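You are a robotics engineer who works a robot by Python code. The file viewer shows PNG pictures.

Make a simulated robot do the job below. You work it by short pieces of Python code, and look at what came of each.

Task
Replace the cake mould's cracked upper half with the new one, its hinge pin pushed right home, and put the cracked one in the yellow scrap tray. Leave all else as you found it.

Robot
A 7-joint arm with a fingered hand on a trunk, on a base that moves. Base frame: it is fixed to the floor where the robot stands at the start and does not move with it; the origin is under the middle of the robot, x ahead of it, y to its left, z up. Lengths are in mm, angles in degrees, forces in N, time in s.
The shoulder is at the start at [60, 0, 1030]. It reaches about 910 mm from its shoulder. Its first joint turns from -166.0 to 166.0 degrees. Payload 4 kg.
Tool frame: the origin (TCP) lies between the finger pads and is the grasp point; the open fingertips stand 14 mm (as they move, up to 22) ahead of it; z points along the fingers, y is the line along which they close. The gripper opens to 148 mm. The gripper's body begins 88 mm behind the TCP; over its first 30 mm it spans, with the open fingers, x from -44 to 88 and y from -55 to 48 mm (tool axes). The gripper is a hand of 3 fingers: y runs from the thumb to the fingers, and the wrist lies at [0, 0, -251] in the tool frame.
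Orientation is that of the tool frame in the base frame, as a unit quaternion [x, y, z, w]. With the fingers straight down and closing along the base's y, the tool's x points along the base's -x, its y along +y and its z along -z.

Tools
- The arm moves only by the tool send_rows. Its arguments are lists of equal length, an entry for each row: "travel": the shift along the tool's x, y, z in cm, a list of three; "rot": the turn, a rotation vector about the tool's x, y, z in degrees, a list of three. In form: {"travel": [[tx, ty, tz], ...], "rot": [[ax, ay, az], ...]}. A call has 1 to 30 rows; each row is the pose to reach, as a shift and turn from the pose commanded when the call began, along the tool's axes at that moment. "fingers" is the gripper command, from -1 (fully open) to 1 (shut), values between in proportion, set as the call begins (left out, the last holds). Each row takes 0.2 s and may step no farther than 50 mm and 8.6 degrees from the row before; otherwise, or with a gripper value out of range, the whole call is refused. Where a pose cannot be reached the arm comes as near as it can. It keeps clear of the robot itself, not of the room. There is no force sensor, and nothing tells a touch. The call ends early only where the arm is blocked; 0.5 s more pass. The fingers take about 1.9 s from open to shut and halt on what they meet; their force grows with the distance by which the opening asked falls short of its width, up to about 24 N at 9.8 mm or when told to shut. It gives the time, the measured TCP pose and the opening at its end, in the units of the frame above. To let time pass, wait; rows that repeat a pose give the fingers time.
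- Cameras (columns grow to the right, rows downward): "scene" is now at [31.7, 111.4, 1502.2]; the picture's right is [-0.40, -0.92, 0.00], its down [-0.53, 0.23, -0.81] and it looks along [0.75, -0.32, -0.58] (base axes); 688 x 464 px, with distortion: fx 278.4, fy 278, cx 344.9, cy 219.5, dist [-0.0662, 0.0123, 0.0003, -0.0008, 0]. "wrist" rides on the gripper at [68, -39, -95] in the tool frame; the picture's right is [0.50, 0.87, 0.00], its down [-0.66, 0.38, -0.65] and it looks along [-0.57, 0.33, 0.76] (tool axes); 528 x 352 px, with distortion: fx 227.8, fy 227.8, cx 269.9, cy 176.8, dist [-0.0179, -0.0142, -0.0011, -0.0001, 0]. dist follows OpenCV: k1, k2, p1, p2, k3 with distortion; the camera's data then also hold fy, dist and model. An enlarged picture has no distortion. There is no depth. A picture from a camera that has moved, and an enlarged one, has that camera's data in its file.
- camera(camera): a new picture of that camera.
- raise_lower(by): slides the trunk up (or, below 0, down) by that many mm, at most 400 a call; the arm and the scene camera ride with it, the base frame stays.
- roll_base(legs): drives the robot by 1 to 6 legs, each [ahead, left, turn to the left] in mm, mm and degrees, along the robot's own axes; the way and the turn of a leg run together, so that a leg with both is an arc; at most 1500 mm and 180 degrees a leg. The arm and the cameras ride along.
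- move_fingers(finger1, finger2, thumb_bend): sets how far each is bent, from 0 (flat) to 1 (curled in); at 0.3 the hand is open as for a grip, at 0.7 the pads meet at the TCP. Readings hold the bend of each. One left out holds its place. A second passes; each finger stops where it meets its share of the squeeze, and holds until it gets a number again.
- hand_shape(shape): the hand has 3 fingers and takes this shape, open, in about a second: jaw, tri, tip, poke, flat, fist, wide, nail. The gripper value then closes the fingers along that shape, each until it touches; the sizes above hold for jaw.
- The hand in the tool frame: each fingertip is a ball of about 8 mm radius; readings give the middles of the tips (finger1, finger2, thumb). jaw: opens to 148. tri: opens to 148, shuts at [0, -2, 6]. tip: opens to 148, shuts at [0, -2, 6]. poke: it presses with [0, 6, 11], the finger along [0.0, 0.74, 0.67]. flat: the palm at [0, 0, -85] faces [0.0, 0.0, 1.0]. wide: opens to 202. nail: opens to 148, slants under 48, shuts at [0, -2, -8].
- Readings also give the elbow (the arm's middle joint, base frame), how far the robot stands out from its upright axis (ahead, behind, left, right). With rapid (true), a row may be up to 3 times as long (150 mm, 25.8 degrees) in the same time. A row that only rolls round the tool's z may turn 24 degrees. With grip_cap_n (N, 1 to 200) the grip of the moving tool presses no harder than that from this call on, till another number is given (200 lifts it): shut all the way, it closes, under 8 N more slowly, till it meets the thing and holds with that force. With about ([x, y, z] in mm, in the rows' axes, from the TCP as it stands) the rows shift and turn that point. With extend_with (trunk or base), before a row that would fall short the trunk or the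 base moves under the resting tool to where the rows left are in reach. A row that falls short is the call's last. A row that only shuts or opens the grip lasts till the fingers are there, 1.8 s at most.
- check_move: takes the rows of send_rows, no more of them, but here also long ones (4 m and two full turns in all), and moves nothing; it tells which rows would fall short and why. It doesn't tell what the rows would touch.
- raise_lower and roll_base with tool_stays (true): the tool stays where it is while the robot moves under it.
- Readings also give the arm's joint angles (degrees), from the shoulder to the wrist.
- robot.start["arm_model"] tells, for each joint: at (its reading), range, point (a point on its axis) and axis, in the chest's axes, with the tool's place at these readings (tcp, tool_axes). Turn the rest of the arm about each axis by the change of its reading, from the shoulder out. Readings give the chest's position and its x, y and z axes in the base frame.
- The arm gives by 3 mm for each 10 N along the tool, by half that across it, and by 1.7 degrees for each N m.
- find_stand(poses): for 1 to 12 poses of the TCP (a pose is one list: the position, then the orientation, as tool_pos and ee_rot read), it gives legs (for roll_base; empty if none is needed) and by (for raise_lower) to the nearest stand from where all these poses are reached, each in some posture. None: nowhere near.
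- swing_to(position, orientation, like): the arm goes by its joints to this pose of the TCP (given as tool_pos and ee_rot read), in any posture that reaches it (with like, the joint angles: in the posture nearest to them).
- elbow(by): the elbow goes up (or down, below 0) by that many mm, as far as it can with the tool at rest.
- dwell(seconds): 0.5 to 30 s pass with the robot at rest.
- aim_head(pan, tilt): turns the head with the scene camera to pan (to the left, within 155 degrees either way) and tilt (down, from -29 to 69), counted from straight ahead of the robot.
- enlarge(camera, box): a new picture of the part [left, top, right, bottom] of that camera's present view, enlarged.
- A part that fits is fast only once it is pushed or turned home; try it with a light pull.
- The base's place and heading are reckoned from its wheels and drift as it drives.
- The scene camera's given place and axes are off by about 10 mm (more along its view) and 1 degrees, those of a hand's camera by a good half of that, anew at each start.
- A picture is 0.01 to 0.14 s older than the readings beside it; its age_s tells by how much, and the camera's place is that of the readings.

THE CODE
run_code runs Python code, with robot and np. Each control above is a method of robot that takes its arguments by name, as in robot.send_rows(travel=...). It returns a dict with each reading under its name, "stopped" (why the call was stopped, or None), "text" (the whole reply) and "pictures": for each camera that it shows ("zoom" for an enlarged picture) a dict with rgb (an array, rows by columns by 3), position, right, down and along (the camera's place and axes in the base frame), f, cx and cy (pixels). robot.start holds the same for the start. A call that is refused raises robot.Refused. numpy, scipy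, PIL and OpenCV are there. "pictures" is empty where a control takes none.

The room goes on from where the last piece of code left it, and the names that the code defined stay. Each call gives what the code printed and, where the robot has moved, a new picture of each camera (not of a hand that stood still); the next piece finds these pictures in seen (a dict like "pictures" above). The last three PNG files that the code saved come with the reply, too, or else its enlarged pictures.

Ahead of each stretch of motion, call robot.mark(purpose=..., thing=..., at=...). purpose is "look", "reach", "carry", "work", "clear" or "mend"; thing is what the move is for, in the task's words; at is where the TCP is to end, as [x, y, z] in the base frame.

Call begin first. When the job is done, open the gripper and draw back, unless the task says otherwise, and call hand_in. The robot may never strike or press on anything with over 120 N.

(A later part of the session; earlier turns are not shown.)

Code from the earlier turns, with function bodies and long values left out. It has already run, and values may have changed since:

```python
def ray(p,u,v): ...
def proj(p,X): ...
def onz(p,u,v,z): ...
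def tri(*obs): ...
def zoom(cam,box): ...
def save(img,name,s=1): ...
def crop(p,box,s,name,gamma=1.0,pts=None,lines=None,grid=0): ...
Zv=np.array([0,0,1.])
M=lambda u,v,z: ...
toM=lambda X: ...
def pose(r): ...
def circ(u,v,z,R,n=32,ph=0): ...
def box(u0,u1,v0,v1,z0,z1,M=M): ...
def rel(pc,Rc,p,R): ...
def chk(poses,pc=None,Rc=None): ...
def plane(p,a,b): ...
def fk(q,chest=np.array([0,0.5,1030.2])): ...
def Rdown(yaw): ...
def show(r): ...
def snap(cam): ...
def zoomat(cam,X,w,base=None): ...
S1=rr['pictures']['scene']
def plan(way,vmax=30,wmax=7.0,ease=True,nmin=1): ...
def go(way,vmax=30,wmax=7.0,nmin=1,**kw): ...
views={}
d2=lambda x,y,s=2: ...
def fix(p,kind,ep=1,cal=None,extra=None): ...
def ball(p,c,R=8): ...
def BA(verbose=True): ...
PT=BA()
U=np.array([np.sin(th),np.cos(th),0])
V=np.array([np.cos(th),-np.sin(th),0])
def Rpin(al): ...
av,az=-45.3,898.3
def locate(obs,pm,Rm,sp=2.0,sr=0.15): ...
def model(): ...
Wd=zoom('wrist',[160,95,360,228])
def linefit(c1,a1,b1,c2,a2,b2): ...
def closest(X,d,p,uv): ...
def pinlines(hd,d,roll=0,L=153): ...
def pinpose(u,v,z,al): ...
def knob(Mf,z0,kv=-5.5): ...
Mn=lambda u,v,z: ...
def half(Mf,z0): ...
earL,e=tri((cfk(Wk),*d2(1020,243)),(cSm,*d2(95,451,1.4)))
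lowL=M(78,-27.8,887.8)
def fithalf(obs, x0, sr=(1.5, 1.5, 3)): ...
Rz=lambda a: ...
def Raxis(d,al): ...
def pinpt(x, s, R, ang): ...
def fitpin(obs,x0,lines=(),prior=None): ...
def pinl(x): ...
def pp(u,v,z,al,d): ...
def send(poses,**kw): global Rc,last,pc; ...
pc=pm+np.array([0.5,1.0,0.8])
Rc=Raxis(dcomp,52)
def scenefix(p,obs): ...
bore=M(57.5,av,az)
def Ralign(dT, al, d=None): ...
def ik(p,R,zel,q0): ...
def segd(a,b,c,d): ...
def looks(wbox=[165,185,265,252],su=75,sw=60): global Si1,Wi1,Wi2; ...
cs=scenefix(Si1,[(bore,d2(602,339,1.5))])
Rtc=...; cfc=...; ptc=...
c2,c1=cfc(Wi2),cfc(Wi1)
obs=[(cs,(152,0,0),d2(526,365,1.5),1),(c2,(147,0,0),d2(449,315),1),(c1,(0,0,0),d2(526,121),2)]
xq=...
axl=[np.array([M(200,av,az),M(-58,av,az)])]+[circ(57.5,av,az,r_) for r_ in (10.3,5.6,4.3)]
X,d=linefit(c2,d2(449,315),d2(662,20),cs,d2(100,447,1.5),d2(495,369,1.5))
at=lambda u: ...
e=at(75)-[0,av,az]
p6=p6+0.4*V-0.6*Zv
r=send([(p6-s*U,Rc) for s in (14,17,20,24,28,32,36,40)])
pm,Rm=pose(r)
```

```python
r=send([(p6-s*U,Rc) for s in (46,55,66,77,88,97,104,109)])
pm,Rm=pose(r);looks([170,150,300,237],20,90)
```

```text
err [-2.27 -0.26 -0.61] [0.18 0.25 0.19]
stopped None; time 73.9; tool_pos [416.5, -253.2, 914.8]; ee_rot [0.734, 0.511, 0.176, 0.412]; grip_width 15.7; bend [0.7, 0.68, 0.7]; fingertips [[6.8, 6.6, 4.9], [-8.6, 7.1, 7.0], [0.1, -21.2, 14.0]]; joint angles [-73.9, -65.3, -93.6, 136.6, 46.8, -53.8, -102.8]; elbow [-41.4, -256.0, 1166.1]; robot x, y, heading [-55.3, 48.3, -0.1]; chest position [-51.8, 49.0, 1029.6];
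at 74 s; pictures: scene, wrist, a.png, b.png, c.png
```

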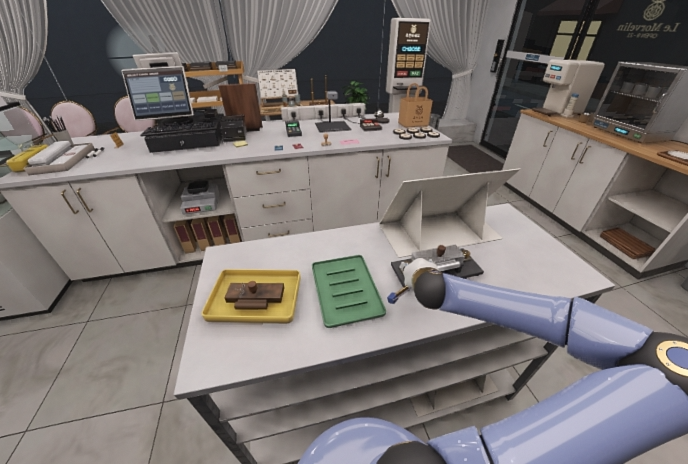

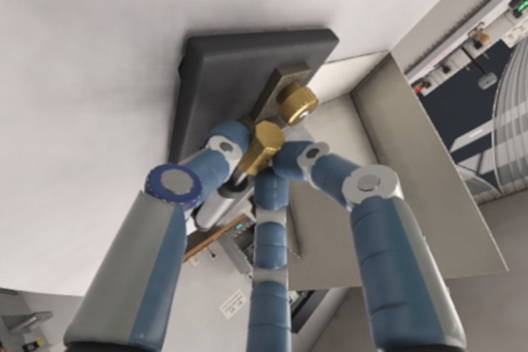

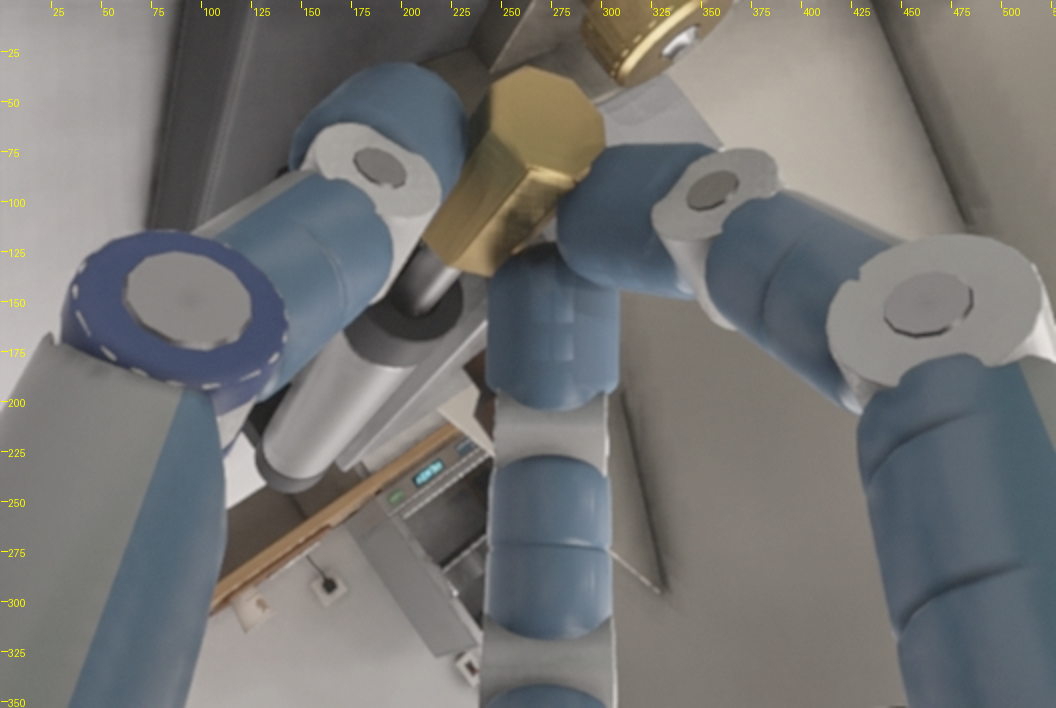

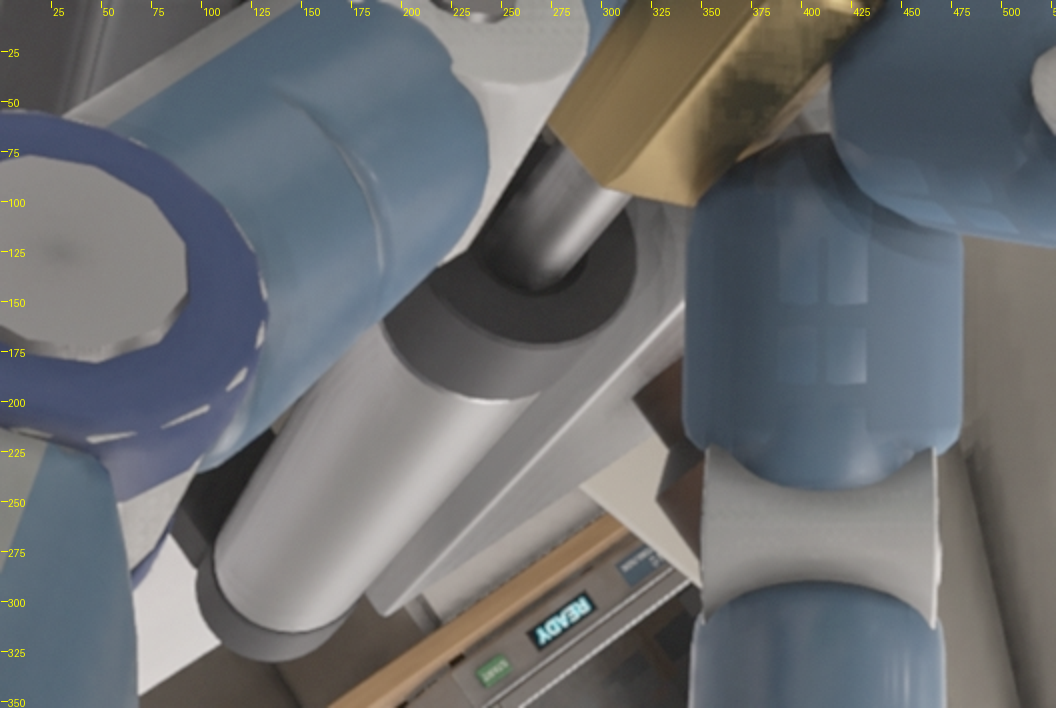

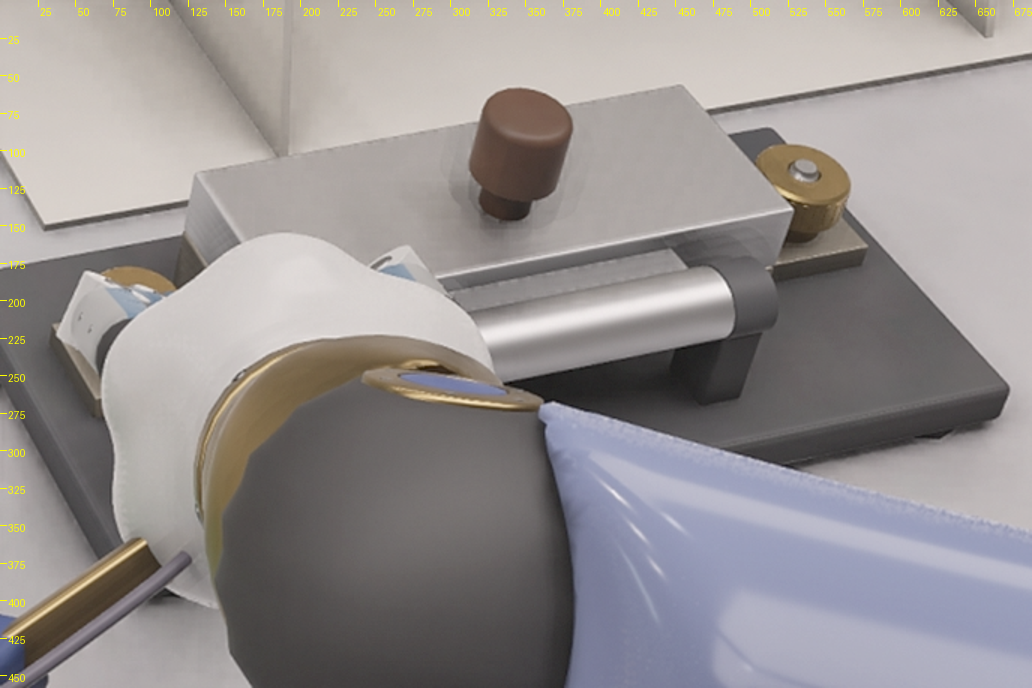

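```python
p6=p6+2.6*Rc[:,1]
r=send([(p6-s*U,Rc) for s in (110,114,118,122,126,130,133,136,138)])
pm,Rm=pose(r);looks([170,130,320,230],0,90)
```

```text
err [-1.82  0.85 -2.36] [0.58 0.56 0.02]
stopped None; time 76.1; tool_pos [414.0, -281.1, 915.1]; ee_rot [0.736, 0.51, 0.175, 0.408]; grip_width 15.7; bend [0.69, 0.69, 0.7]; fingertips [[8.0, 5.1, 7.5], [-7.6, 4.3, 5.7], [0.2, -22.9, 14.9]]; joint angles [-71.5, -65.1, -94.5, 133.3, 48.4, -49.1, -106.9]; elbow [-55.2, -254.2, 1167.8]; robot x, y, heading [-55.3, 48.3, -0.1]; chest position [-52.2, 49.2, 1029.8];
at 76 s; pictures: scene, wrist, a.png, b.png, c.png
```

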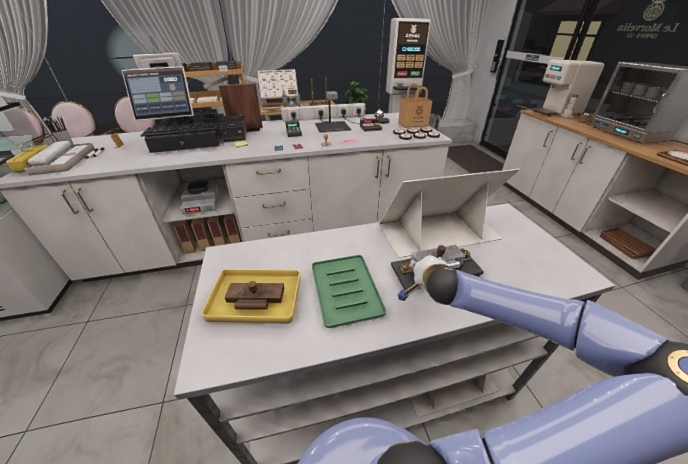

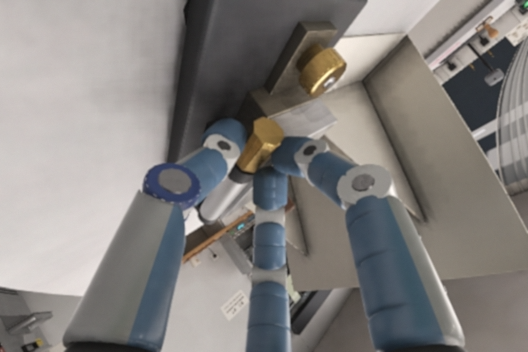

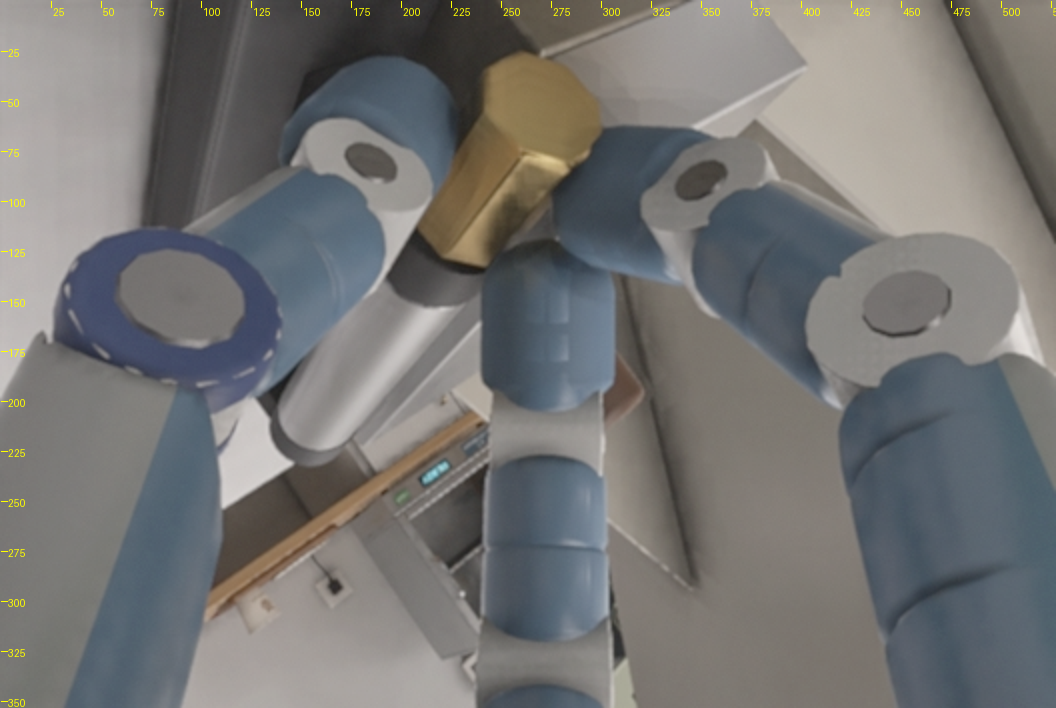

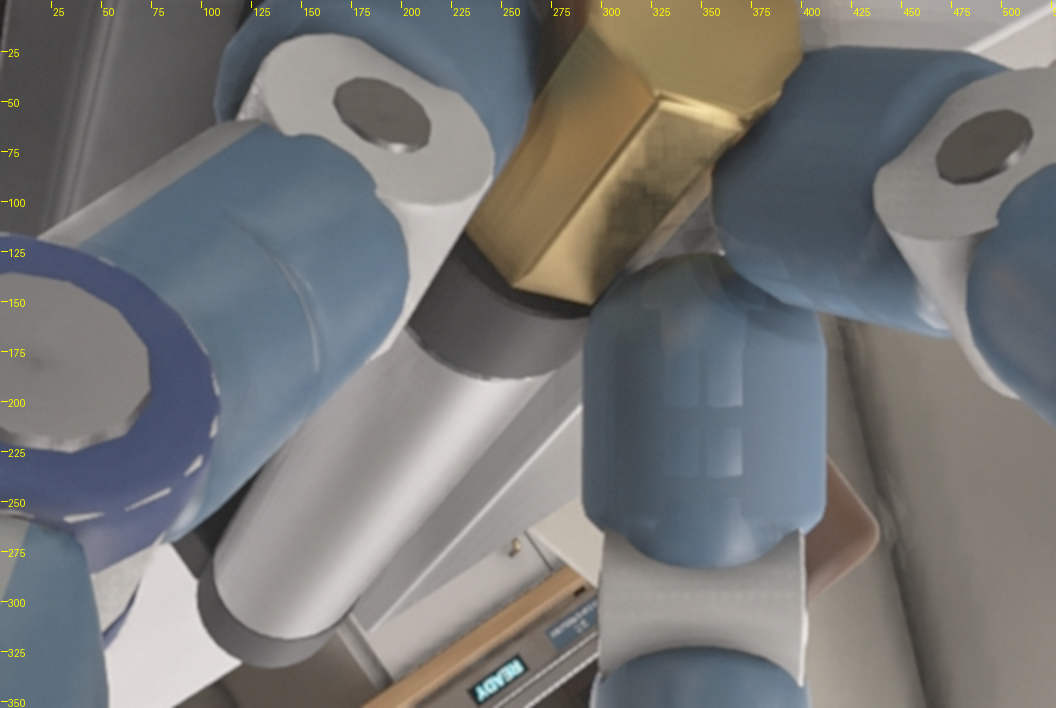

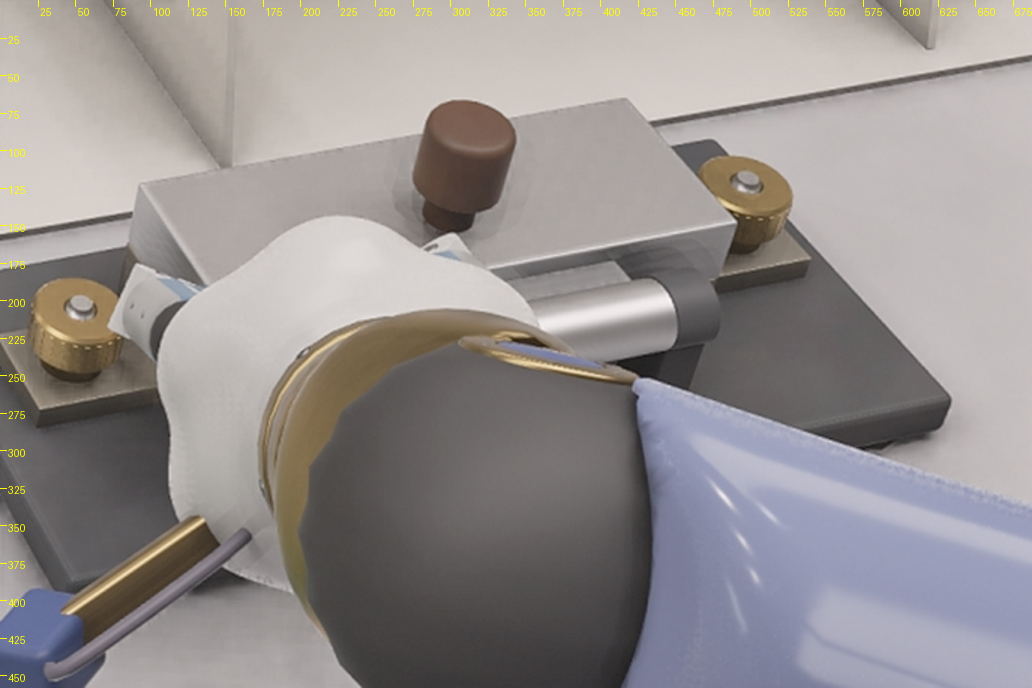

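```python
Wj1=zoom('wrist',[205,150,285,203]);crop(fix(Wj1,'w'),(0,0,528,354),2,'a.png',0.55,grid=25)
Wj2=zoom('wrist',[230,20,370,140]);crop(fix(Wj2,'w'),(0,0,528,354),2,'b.png',0.7,grid=25)
crop(Wd,(130,170,270,300),7,'c.png',0.55,grid=10)
```

```text
at 76 s; pictures: a.png, b.png, c.png
```

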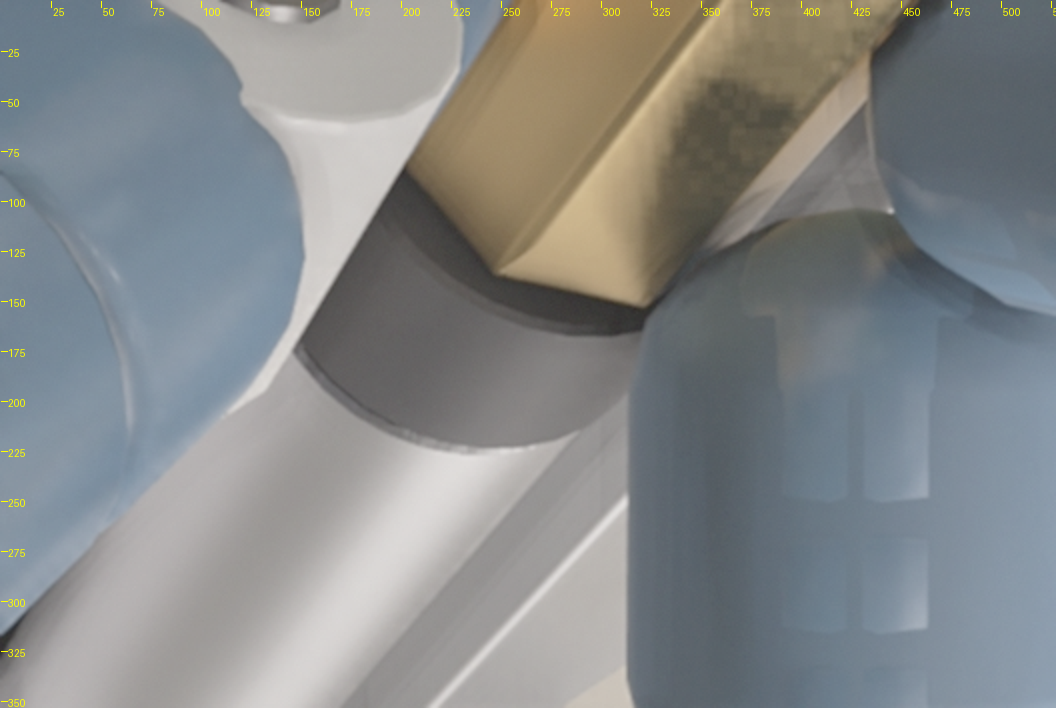

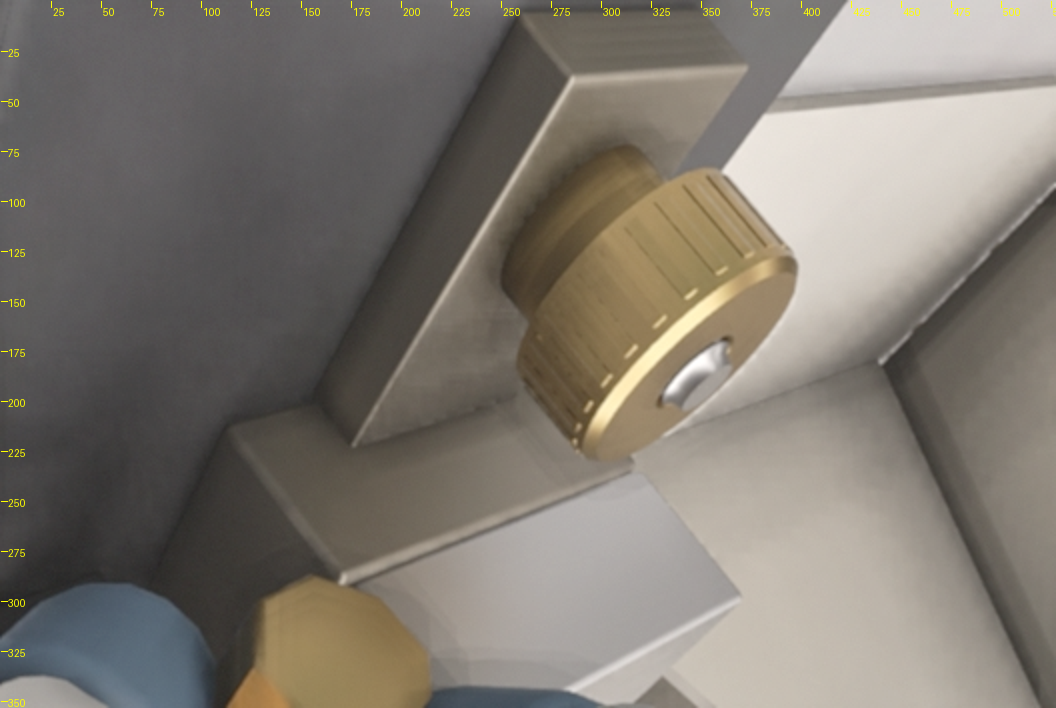

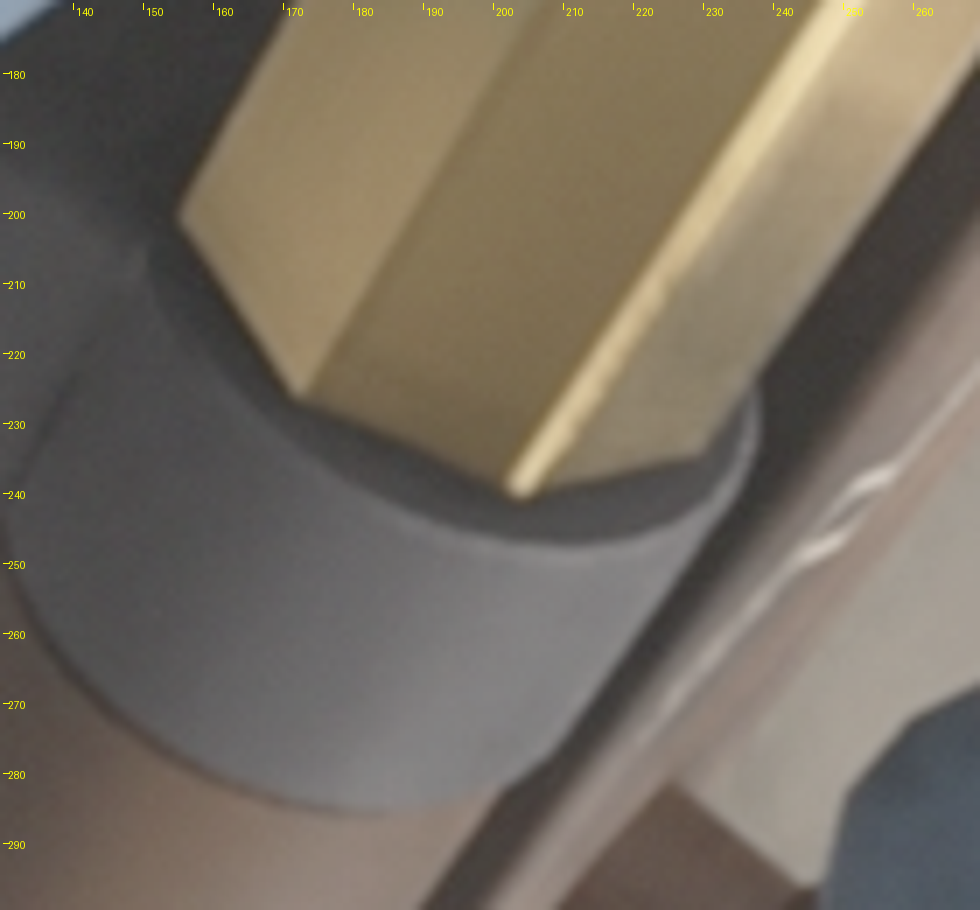

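```python
r=send([(p6-s*U,Rc) for s in (139.5,141,141.5)])
pm,Rm=pose(r)
Wk1=zoom('wrist',[205,150,285,203]);crop(fix(Wk1,'w'),(0,0,528,354),2,'a.png',0.55,grid=25)
Wk3=zoom('wrist',[130,105,400,285]);crop(fix(Wk3,'w'),(0,0,528,354),2,'b.png',0.7,grid=25)
Sk3=zoomat('scene',M(-50,av,az),40);crop(fix(Sk3,'s'),(0,0,688,459),1.5,'c.png',0.7,grid=25)
```

```text
err [-2.87  1.6  -1.36] [0.61 0.52 0.15]
stopped None; time 76.8; tool_pos [412.4, -283.8, 916.1]; ee_rot [0.736, 0.511, 0.176, 0.408]; grip_width 15.5; bend [0.68, 0.69, 0.7]; fingertips [[9.8, 4.9, 6.3], [-7.6, 4.3, 5.7], [0.2, -22.9, 14.9]]; joint angles [-71.2, -65.1, -94.6, 133.0, 48.5, -48.5, -107.2]; elbow [-57.5, -253.9, 1167.0]; robot x, y, heading [-55.3, 48.3, -0.1]; chest position [-52.3, 49.3, 1029.8];
at 77 s; pictures: scene, wrist, a.png, b.png, c.png
```

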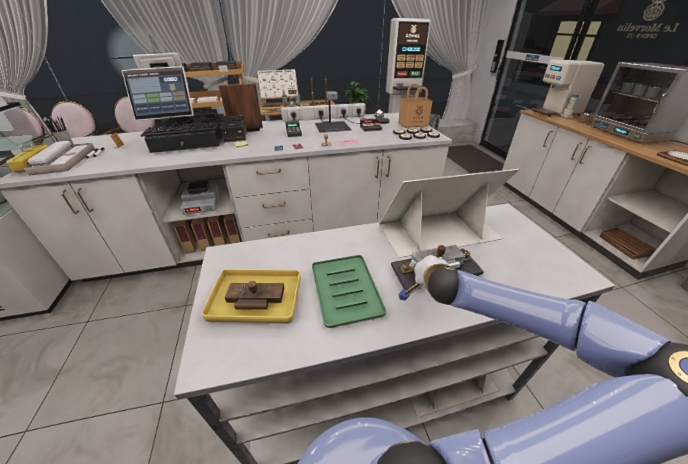

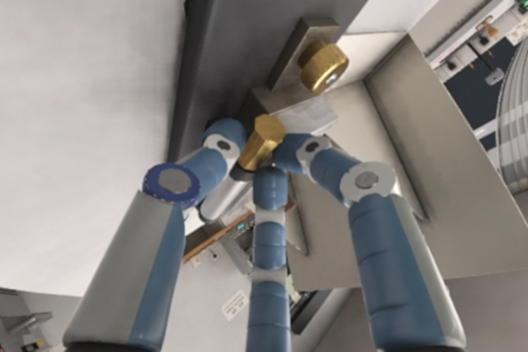

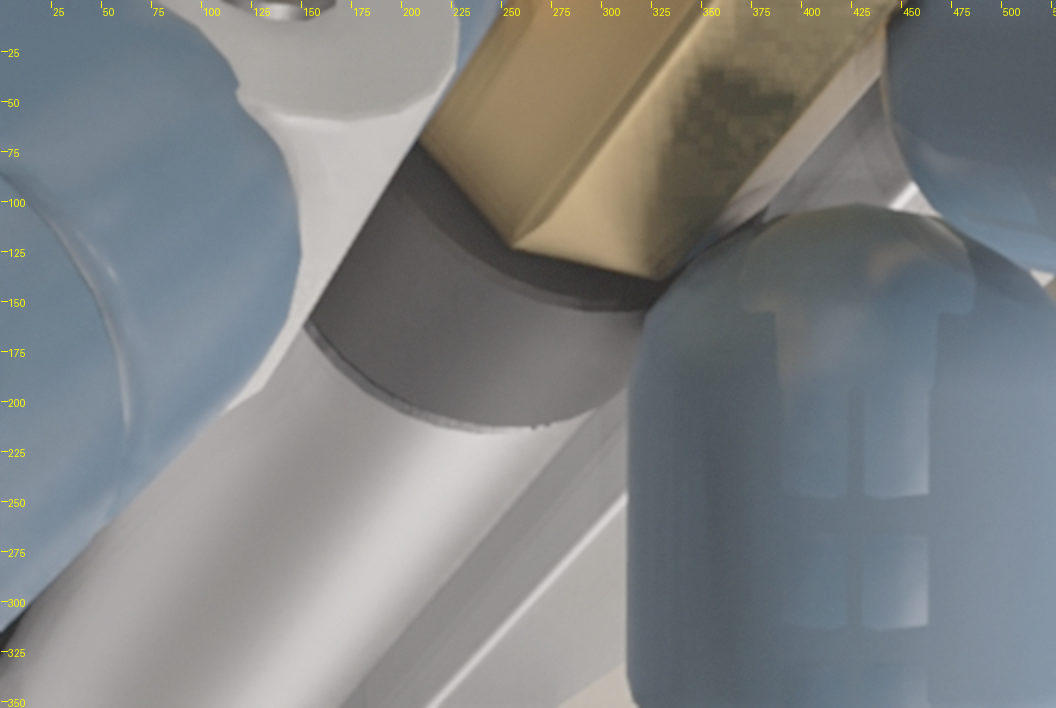

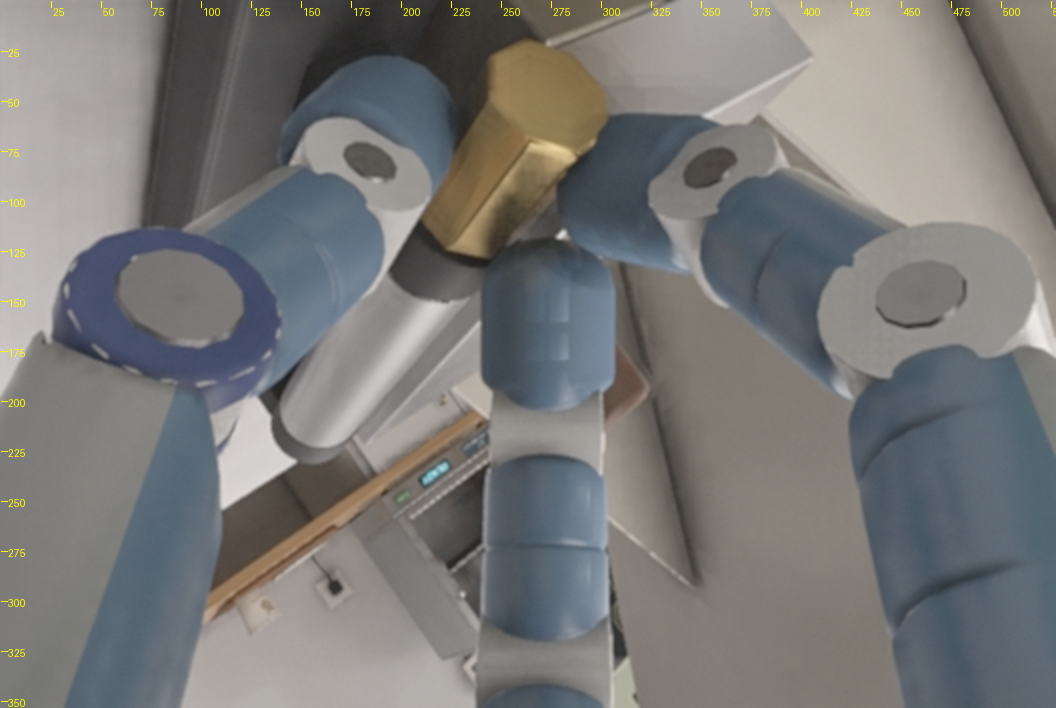

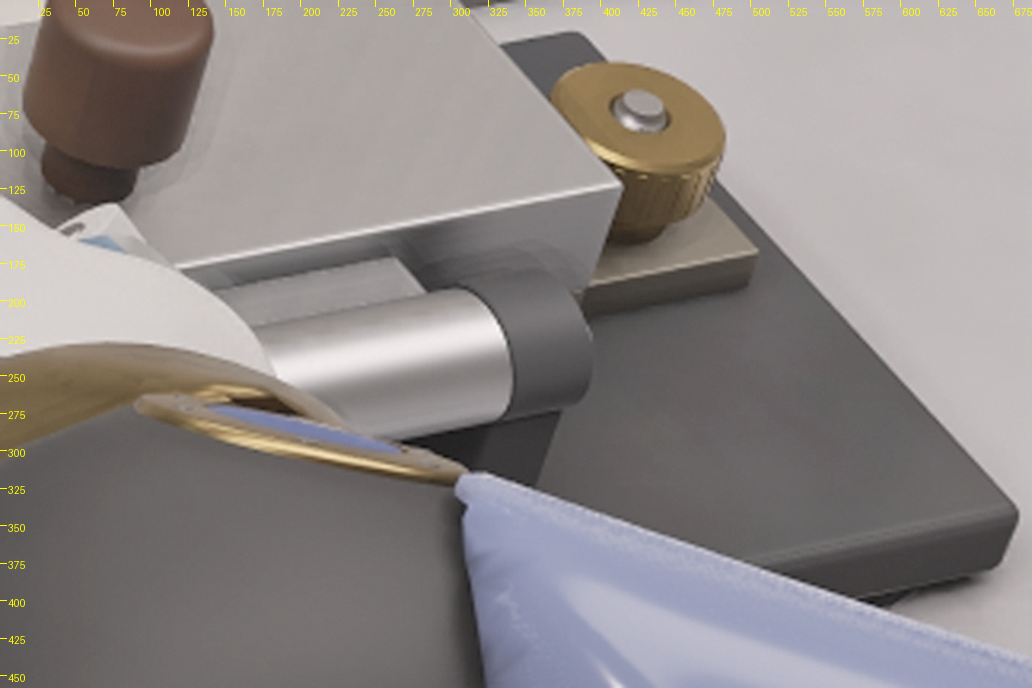

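```python
Wk4=zoom('wrist',[230,20,370,140]);crop(fix(Wk4,'w'),(0,0,528,354),2,'b.png',0.7,grid=25)
Wk5=zoom('wrist',[225,105,315,165]);crop(fix(Wk5,'w'),(0,0,528,354),2,'c.png',0.7,grid=25)
def ringu(c,uv,R,near=True):
    # u of the point where this pixel's ray meets the cylinder of radius R about the hinge axis
    o,d=ray(c,*uv);a=toM(o)-[0,av,az];b=np.array([d@U,d@V,d[2]])
    A_=b[1]**2+b[2]**2;B_=2*(a[1]*b[1]+a[2]*b[2]);C_=a[1]**2+a[2]**2-R*R;D_=B_*B_-4*A_*C_
    if D_<0: return np.nan
    t=(-B_-np.sqrt(D_))/(2*A_);return round(a[0]+t*b[0],2)
d7=lambda x,y:(130+x/7-.5,170+y/7-.5)
_,_,cf0=locate([(Wd,PT['fl'],d2(750,177)),(Wd,PT['flb'],d2(642,91)),(Wd,PT['o1'],d2(540,279)),(Wd,PT['o2'],d2(590,273)),(Wd,PT['i1'],d2(409,480))],*views['g1'][0])
c0=cf0(Wd)
print('start: head',[ringu(c0,d7(*p),9.3) for p in [(521,497),(298,400)]],'rim',[ringu(c0,d7(*p),10.3) for p in [(492,540),(278,432),(400,507)]],'inner rim',[ringu(c0,d7(*p),10.3) for p in [(325,808),(150,733)]])
```

```text
corr [ 0.79  0.41 -2.18  0.03  0.07 -0.02] res [-1.1 -0.3  0.  -0.1  0.4 -0.6  0.2  0.9 -0.2  0. ] sd [0.63 0.55 0.16 0.15 0.13 0.13]
start: head [np.float64(58.2), np.float64(57.9)] rim [np.float64(57.16), np.float64(57.32), np.float64(57.32)] inner rim [np.float64(43.37), np.float64(43.61)]
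at 77 s; pictures: b.png, c.png
```

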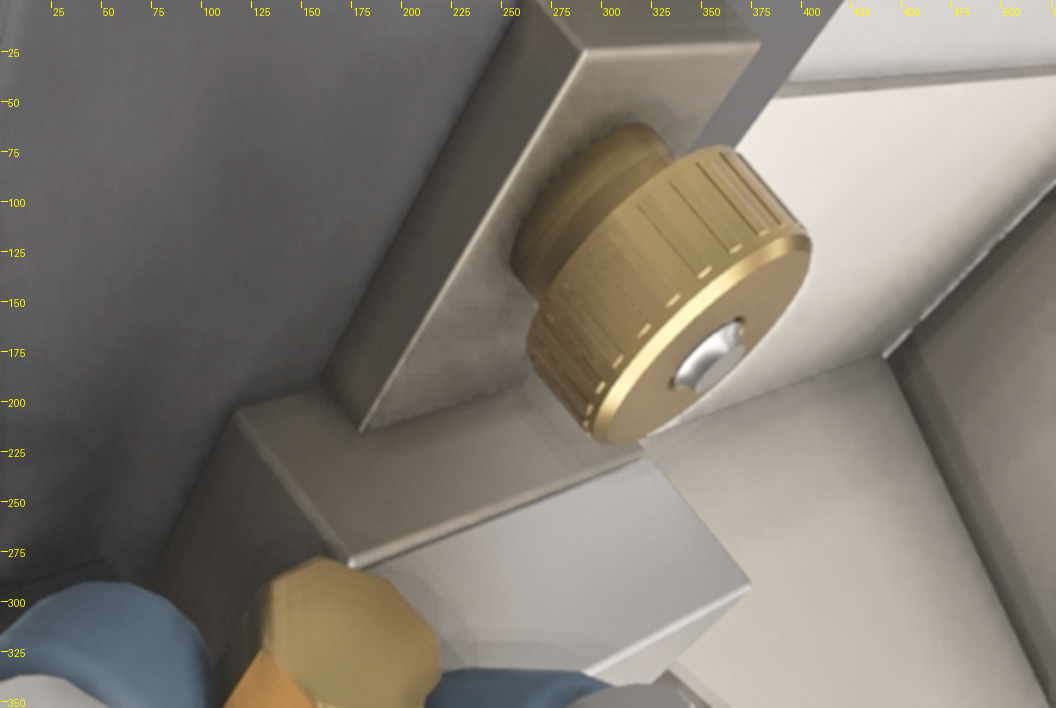

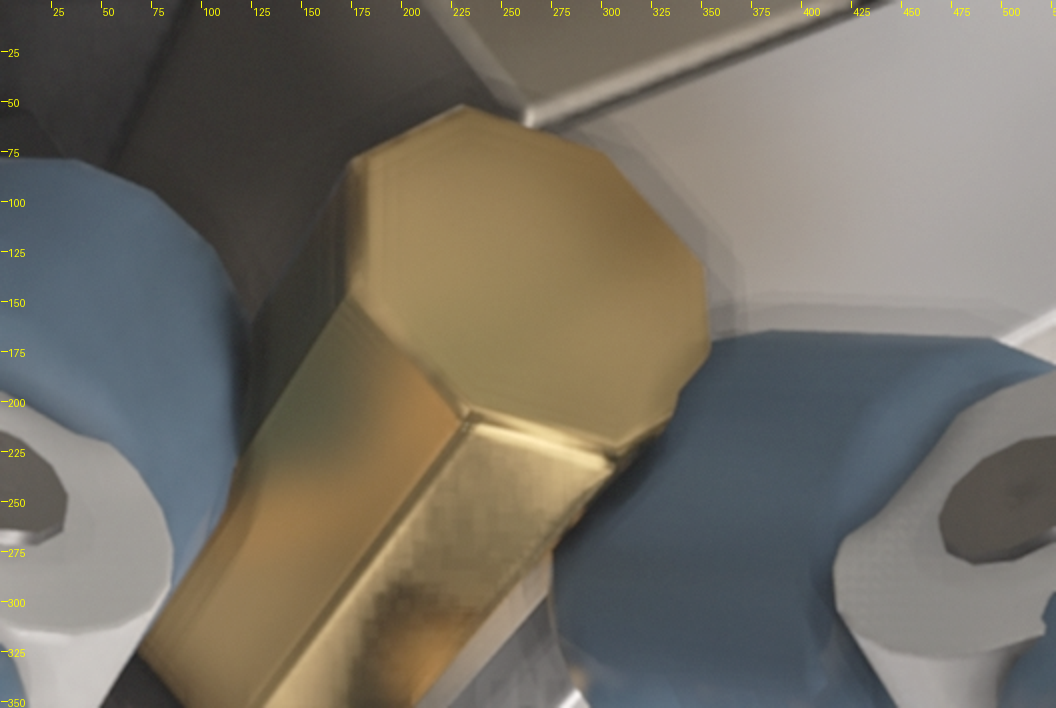

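```python
ptd,Rtd,cfd=locate([(Wk4,earL,d2(585,50)),(Wk4,lowL,d2(351,566)),(Wk4,M(78,-14.2,871),d2(360,432)),(Wk4,M(78,27.8,887.8),d2(643,451)),(Wk3,M(-57.5,av,az),d2(311,427))],pm,Rm,sp=3,sr=0.3)
c1=cfd(Wk1);c5=cfd(Wk5)
print('now: head',[ringu(c1,d2(*p),9.3) for p in [(512,248),(655,279)]],'rim',[ringu(c1,d2(*p),10.3) for p in [(488,278),(600,310),(430,228)]],'inner rim',[ringu(c1,d2(*p),10.3) for p in [(400,405),(500,428)]])
print('outer',[ringu(c5,d2(*p),9.3) for p in [(467,417),(613,459)]])
crop(c1,(0,0,528,354),2,'a.png',0.55,grid=25,lines=[circ(u,av,az,10.3) for u in (57.3,43.6)]+[circ(58,av,az,9.3)])
crop(c5,(0,0,528,354),2,'c.png',0.55,grid=25,lines=[circ(88,av,az,9.3)])
```

```text
corr [-2.46  2.59 -1.54 -0.03 -0.03  0.79] res [-0.6 -0.5  6.3  2.4 -2.5 -2.   0.5  6.1  0.3 -1.4] sd [0.97 0.54 0.62 0.26 0.28 0.36]
now: head [np.float64(56.48), np.float64(55.38)] rim [np.float64(54.82), np.float64(54.84), np.float64(55.19)] inner rim [np.float64(41.2), np.float64(41.57)]
outer [np.float64(87.09), np.float64(86.02)]
at 77 s; pictures: a.png, c.png
```

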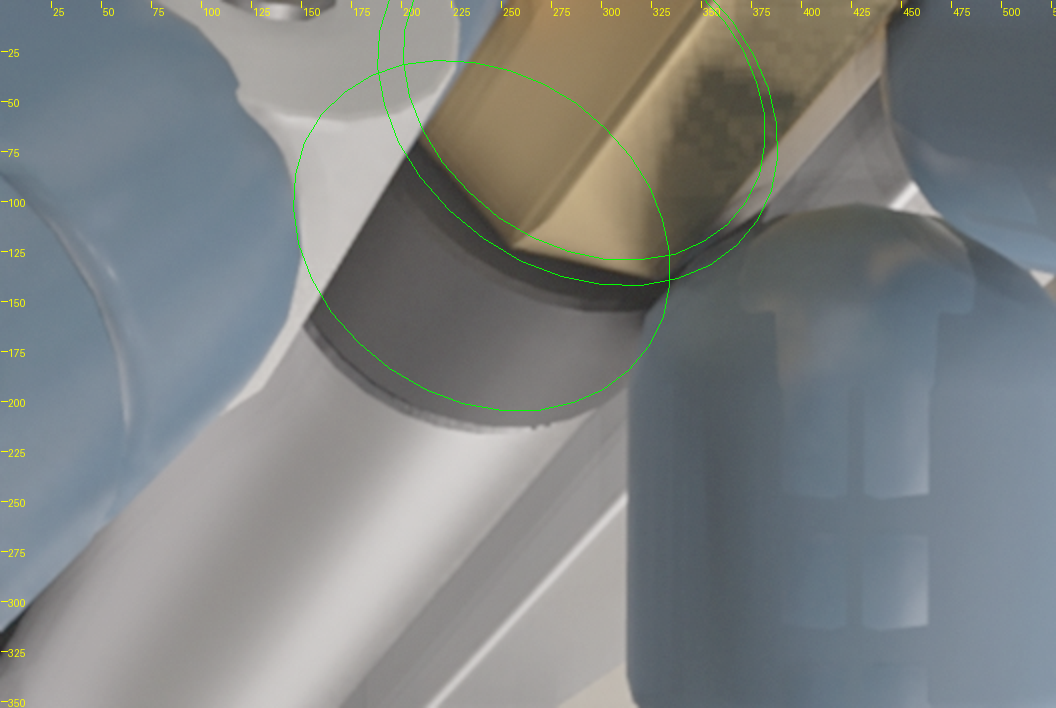

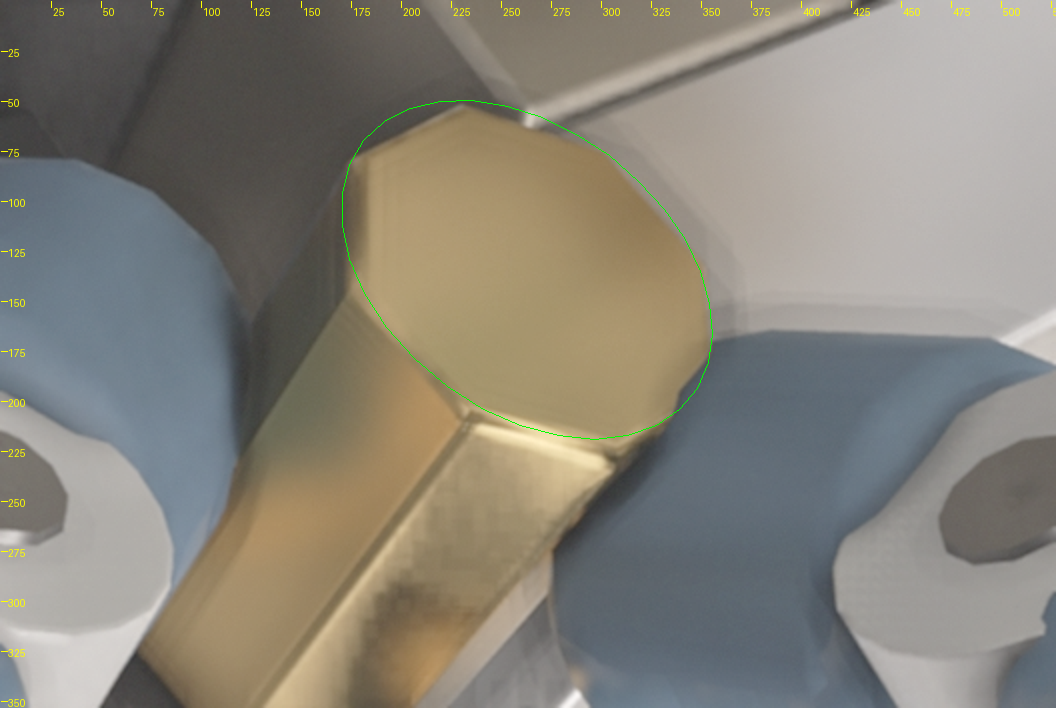

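```python
w=np.sin(np.radians(52))*V-np.cos(np.radians(52))*Zv
pback=pc-45*w+8*U+6*Zv
robot.mark(purpose='clear',thing='hinge pin',at=[float(x) for x in pback])
r=robot.move_fingers(finger1=0.57,finger2=0.57,thumb_bend=0.57);last=r;show(r)
Wl1=zoom('wrist',[205,110,325,190]);crop(fix(Wl1,'w'),(0,0,528,354),2,'a.png',0.55,grid=25)
Wl3=zoom('wrist',[130,105,400,285]);crop(fix(Wl3,'w'),(0,0,528,354),2,'b.png',0.7,grid=25)
```

```text
stopped None; time 78.0; tool_pos [415.3, -285.5, 916.7]; ee_rot [0.734, 0.51, 0.176, 0.412]; grip_width 44.2; bend [0.56, 0.56, 0.56]; fingertips [[28.6, 16.7, 6.1], [-29.4, 17.1, 5.8], [-0.2, -35.0, 5.9]]; joint angles [-71.4, -65.3, -94.7, 132.8, 47.8, -48.7, -107.1]; elbow [-53.7, -254.1, 1165.6]; robot x, y, heading [-55.3, 48.2, -0.1]; chest position [-51.9, 48.9, 1029.7];
at 78 s; pictures: scene, wrist, a.png, b.png
```

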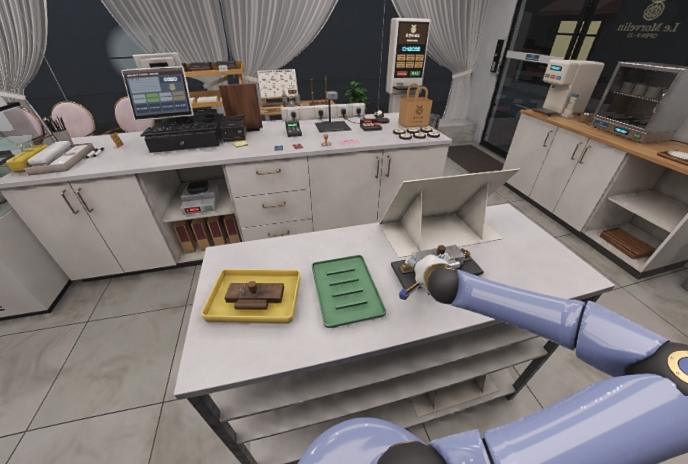

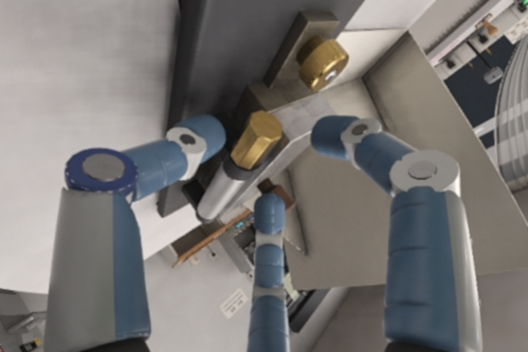

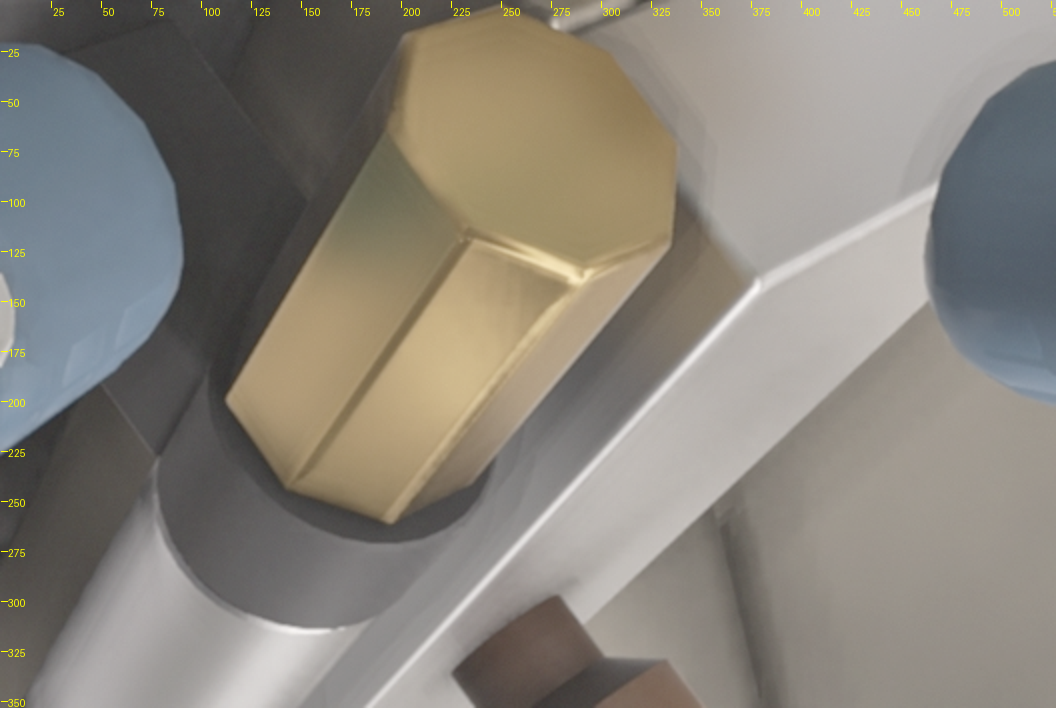

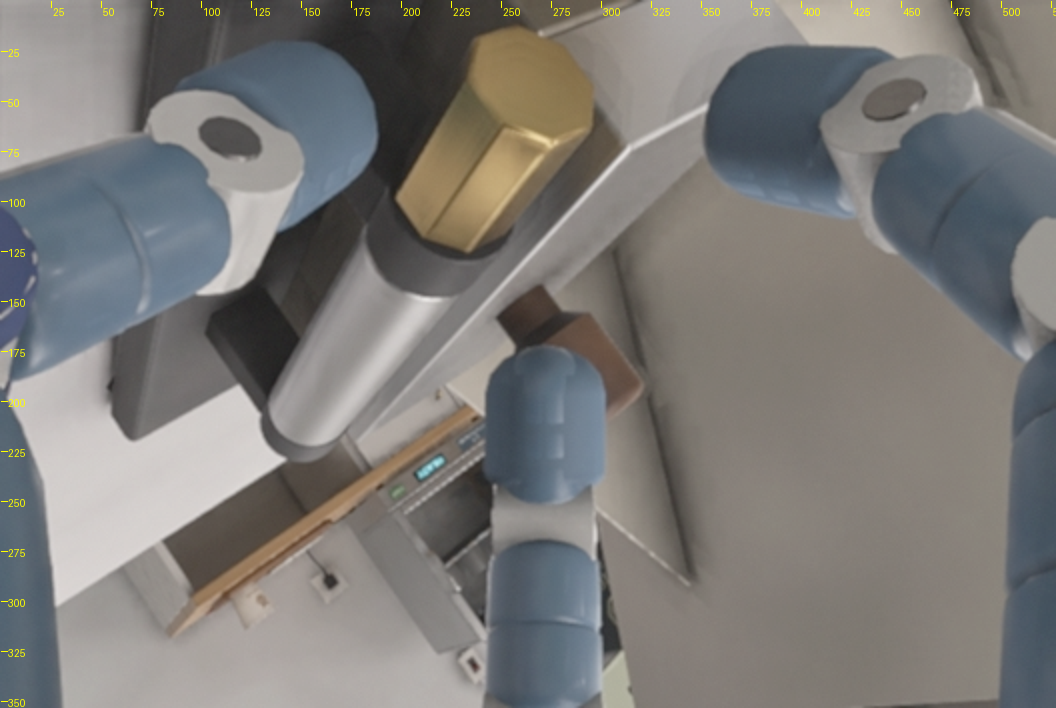

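```python
pend=M(-85,-165,1015);Rend=Raxis(U,25)
robot.mark(purpose='clear',thing='hinge pin',at=[float(x) for x in pend])
p7=pc-62*w+12*Zv
r=send([(pc+(p7-pc)*f,Rc) for f in (0.12,0.36,0.68,1.0)])
if r is not None: r=go([(pend,Rend)],vmax=26,wmax=6,fingers=-1.0)
pm,Rm=pose(last)
Sf1=zoom('scene',[int(x) for x in (proj(S1,M(0,-10,890))[0][0]-50,proj(S1,M(0,-10,890))[0][1]-33,proj(S1,M(0,-10,890))[0][0]+50,proj(S1,M(0,-10,890))[0][1]+34)])
crop(Sf1,(0,0,688,459),1.5,'a.png',0.8,grid=25)
Wf1=zoomat('wrist',M(10,av,az),240);crop(Wf1,(0,0,528,354),2,'b.png',0.7,grid=25)
Sf2=zoomat('scene',M(60,av,az),40);crop(Sf2,(0,0,688,459),1.5,'c.png',0.7,grid=25)
```

```text
err [ 0.29 -0.2  -1.23] [0.2 0.2 0.1]
stopped None; time 79.3; tool_pos [367.3, -278.0, 966.4]; ee_rot [0.734, 0.51, 0.176, 0.412]; grip_width 44.1; bend [0.56, 0.56, 0.56]; fingertips [[28.6, 16.7, 6.1], [-29.4, 17.1, 5.8], [-0.5, -34.2, 6.4]]; joint angles [-58.1, -57.9, -84.6, 138.4, 58.9, -42.8, -111.8]; elbow [-113.7, -211.2, 1217.1]; robot x, y, heading [-55.3, 48.2, -0.1]; chest position [-51.6, 50.6, 1030.0]; 
err [0.79 1.1  0.3 ] [0.3  0.08 0.13]
stopped None; time 83.1; tool_pos [278.7, -420.3, 1015.3]; ee_rot [0.742, 0.635, 0.142, 0.162]; grip_width 148.0; bend [0.29, 0.3, 0.3]; fingertips [[71.1, 40.7, 5.3], [-70.9, 40.5, 5.2], [0.1, -82.6, 5.9]]; joint angles [-67.3, -39.1, -113.4, 87.2, -19.9, 58.0, -40.3]; elbow [-49.4, -170.9, 1283.8]; robot x, y, heading [-55.3, 48.2, -0.1]; chest position [-53.2, 48.9, 1030.7];
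at 83 s; pictures: scene, wrist, a.png, b.png, c.png
```

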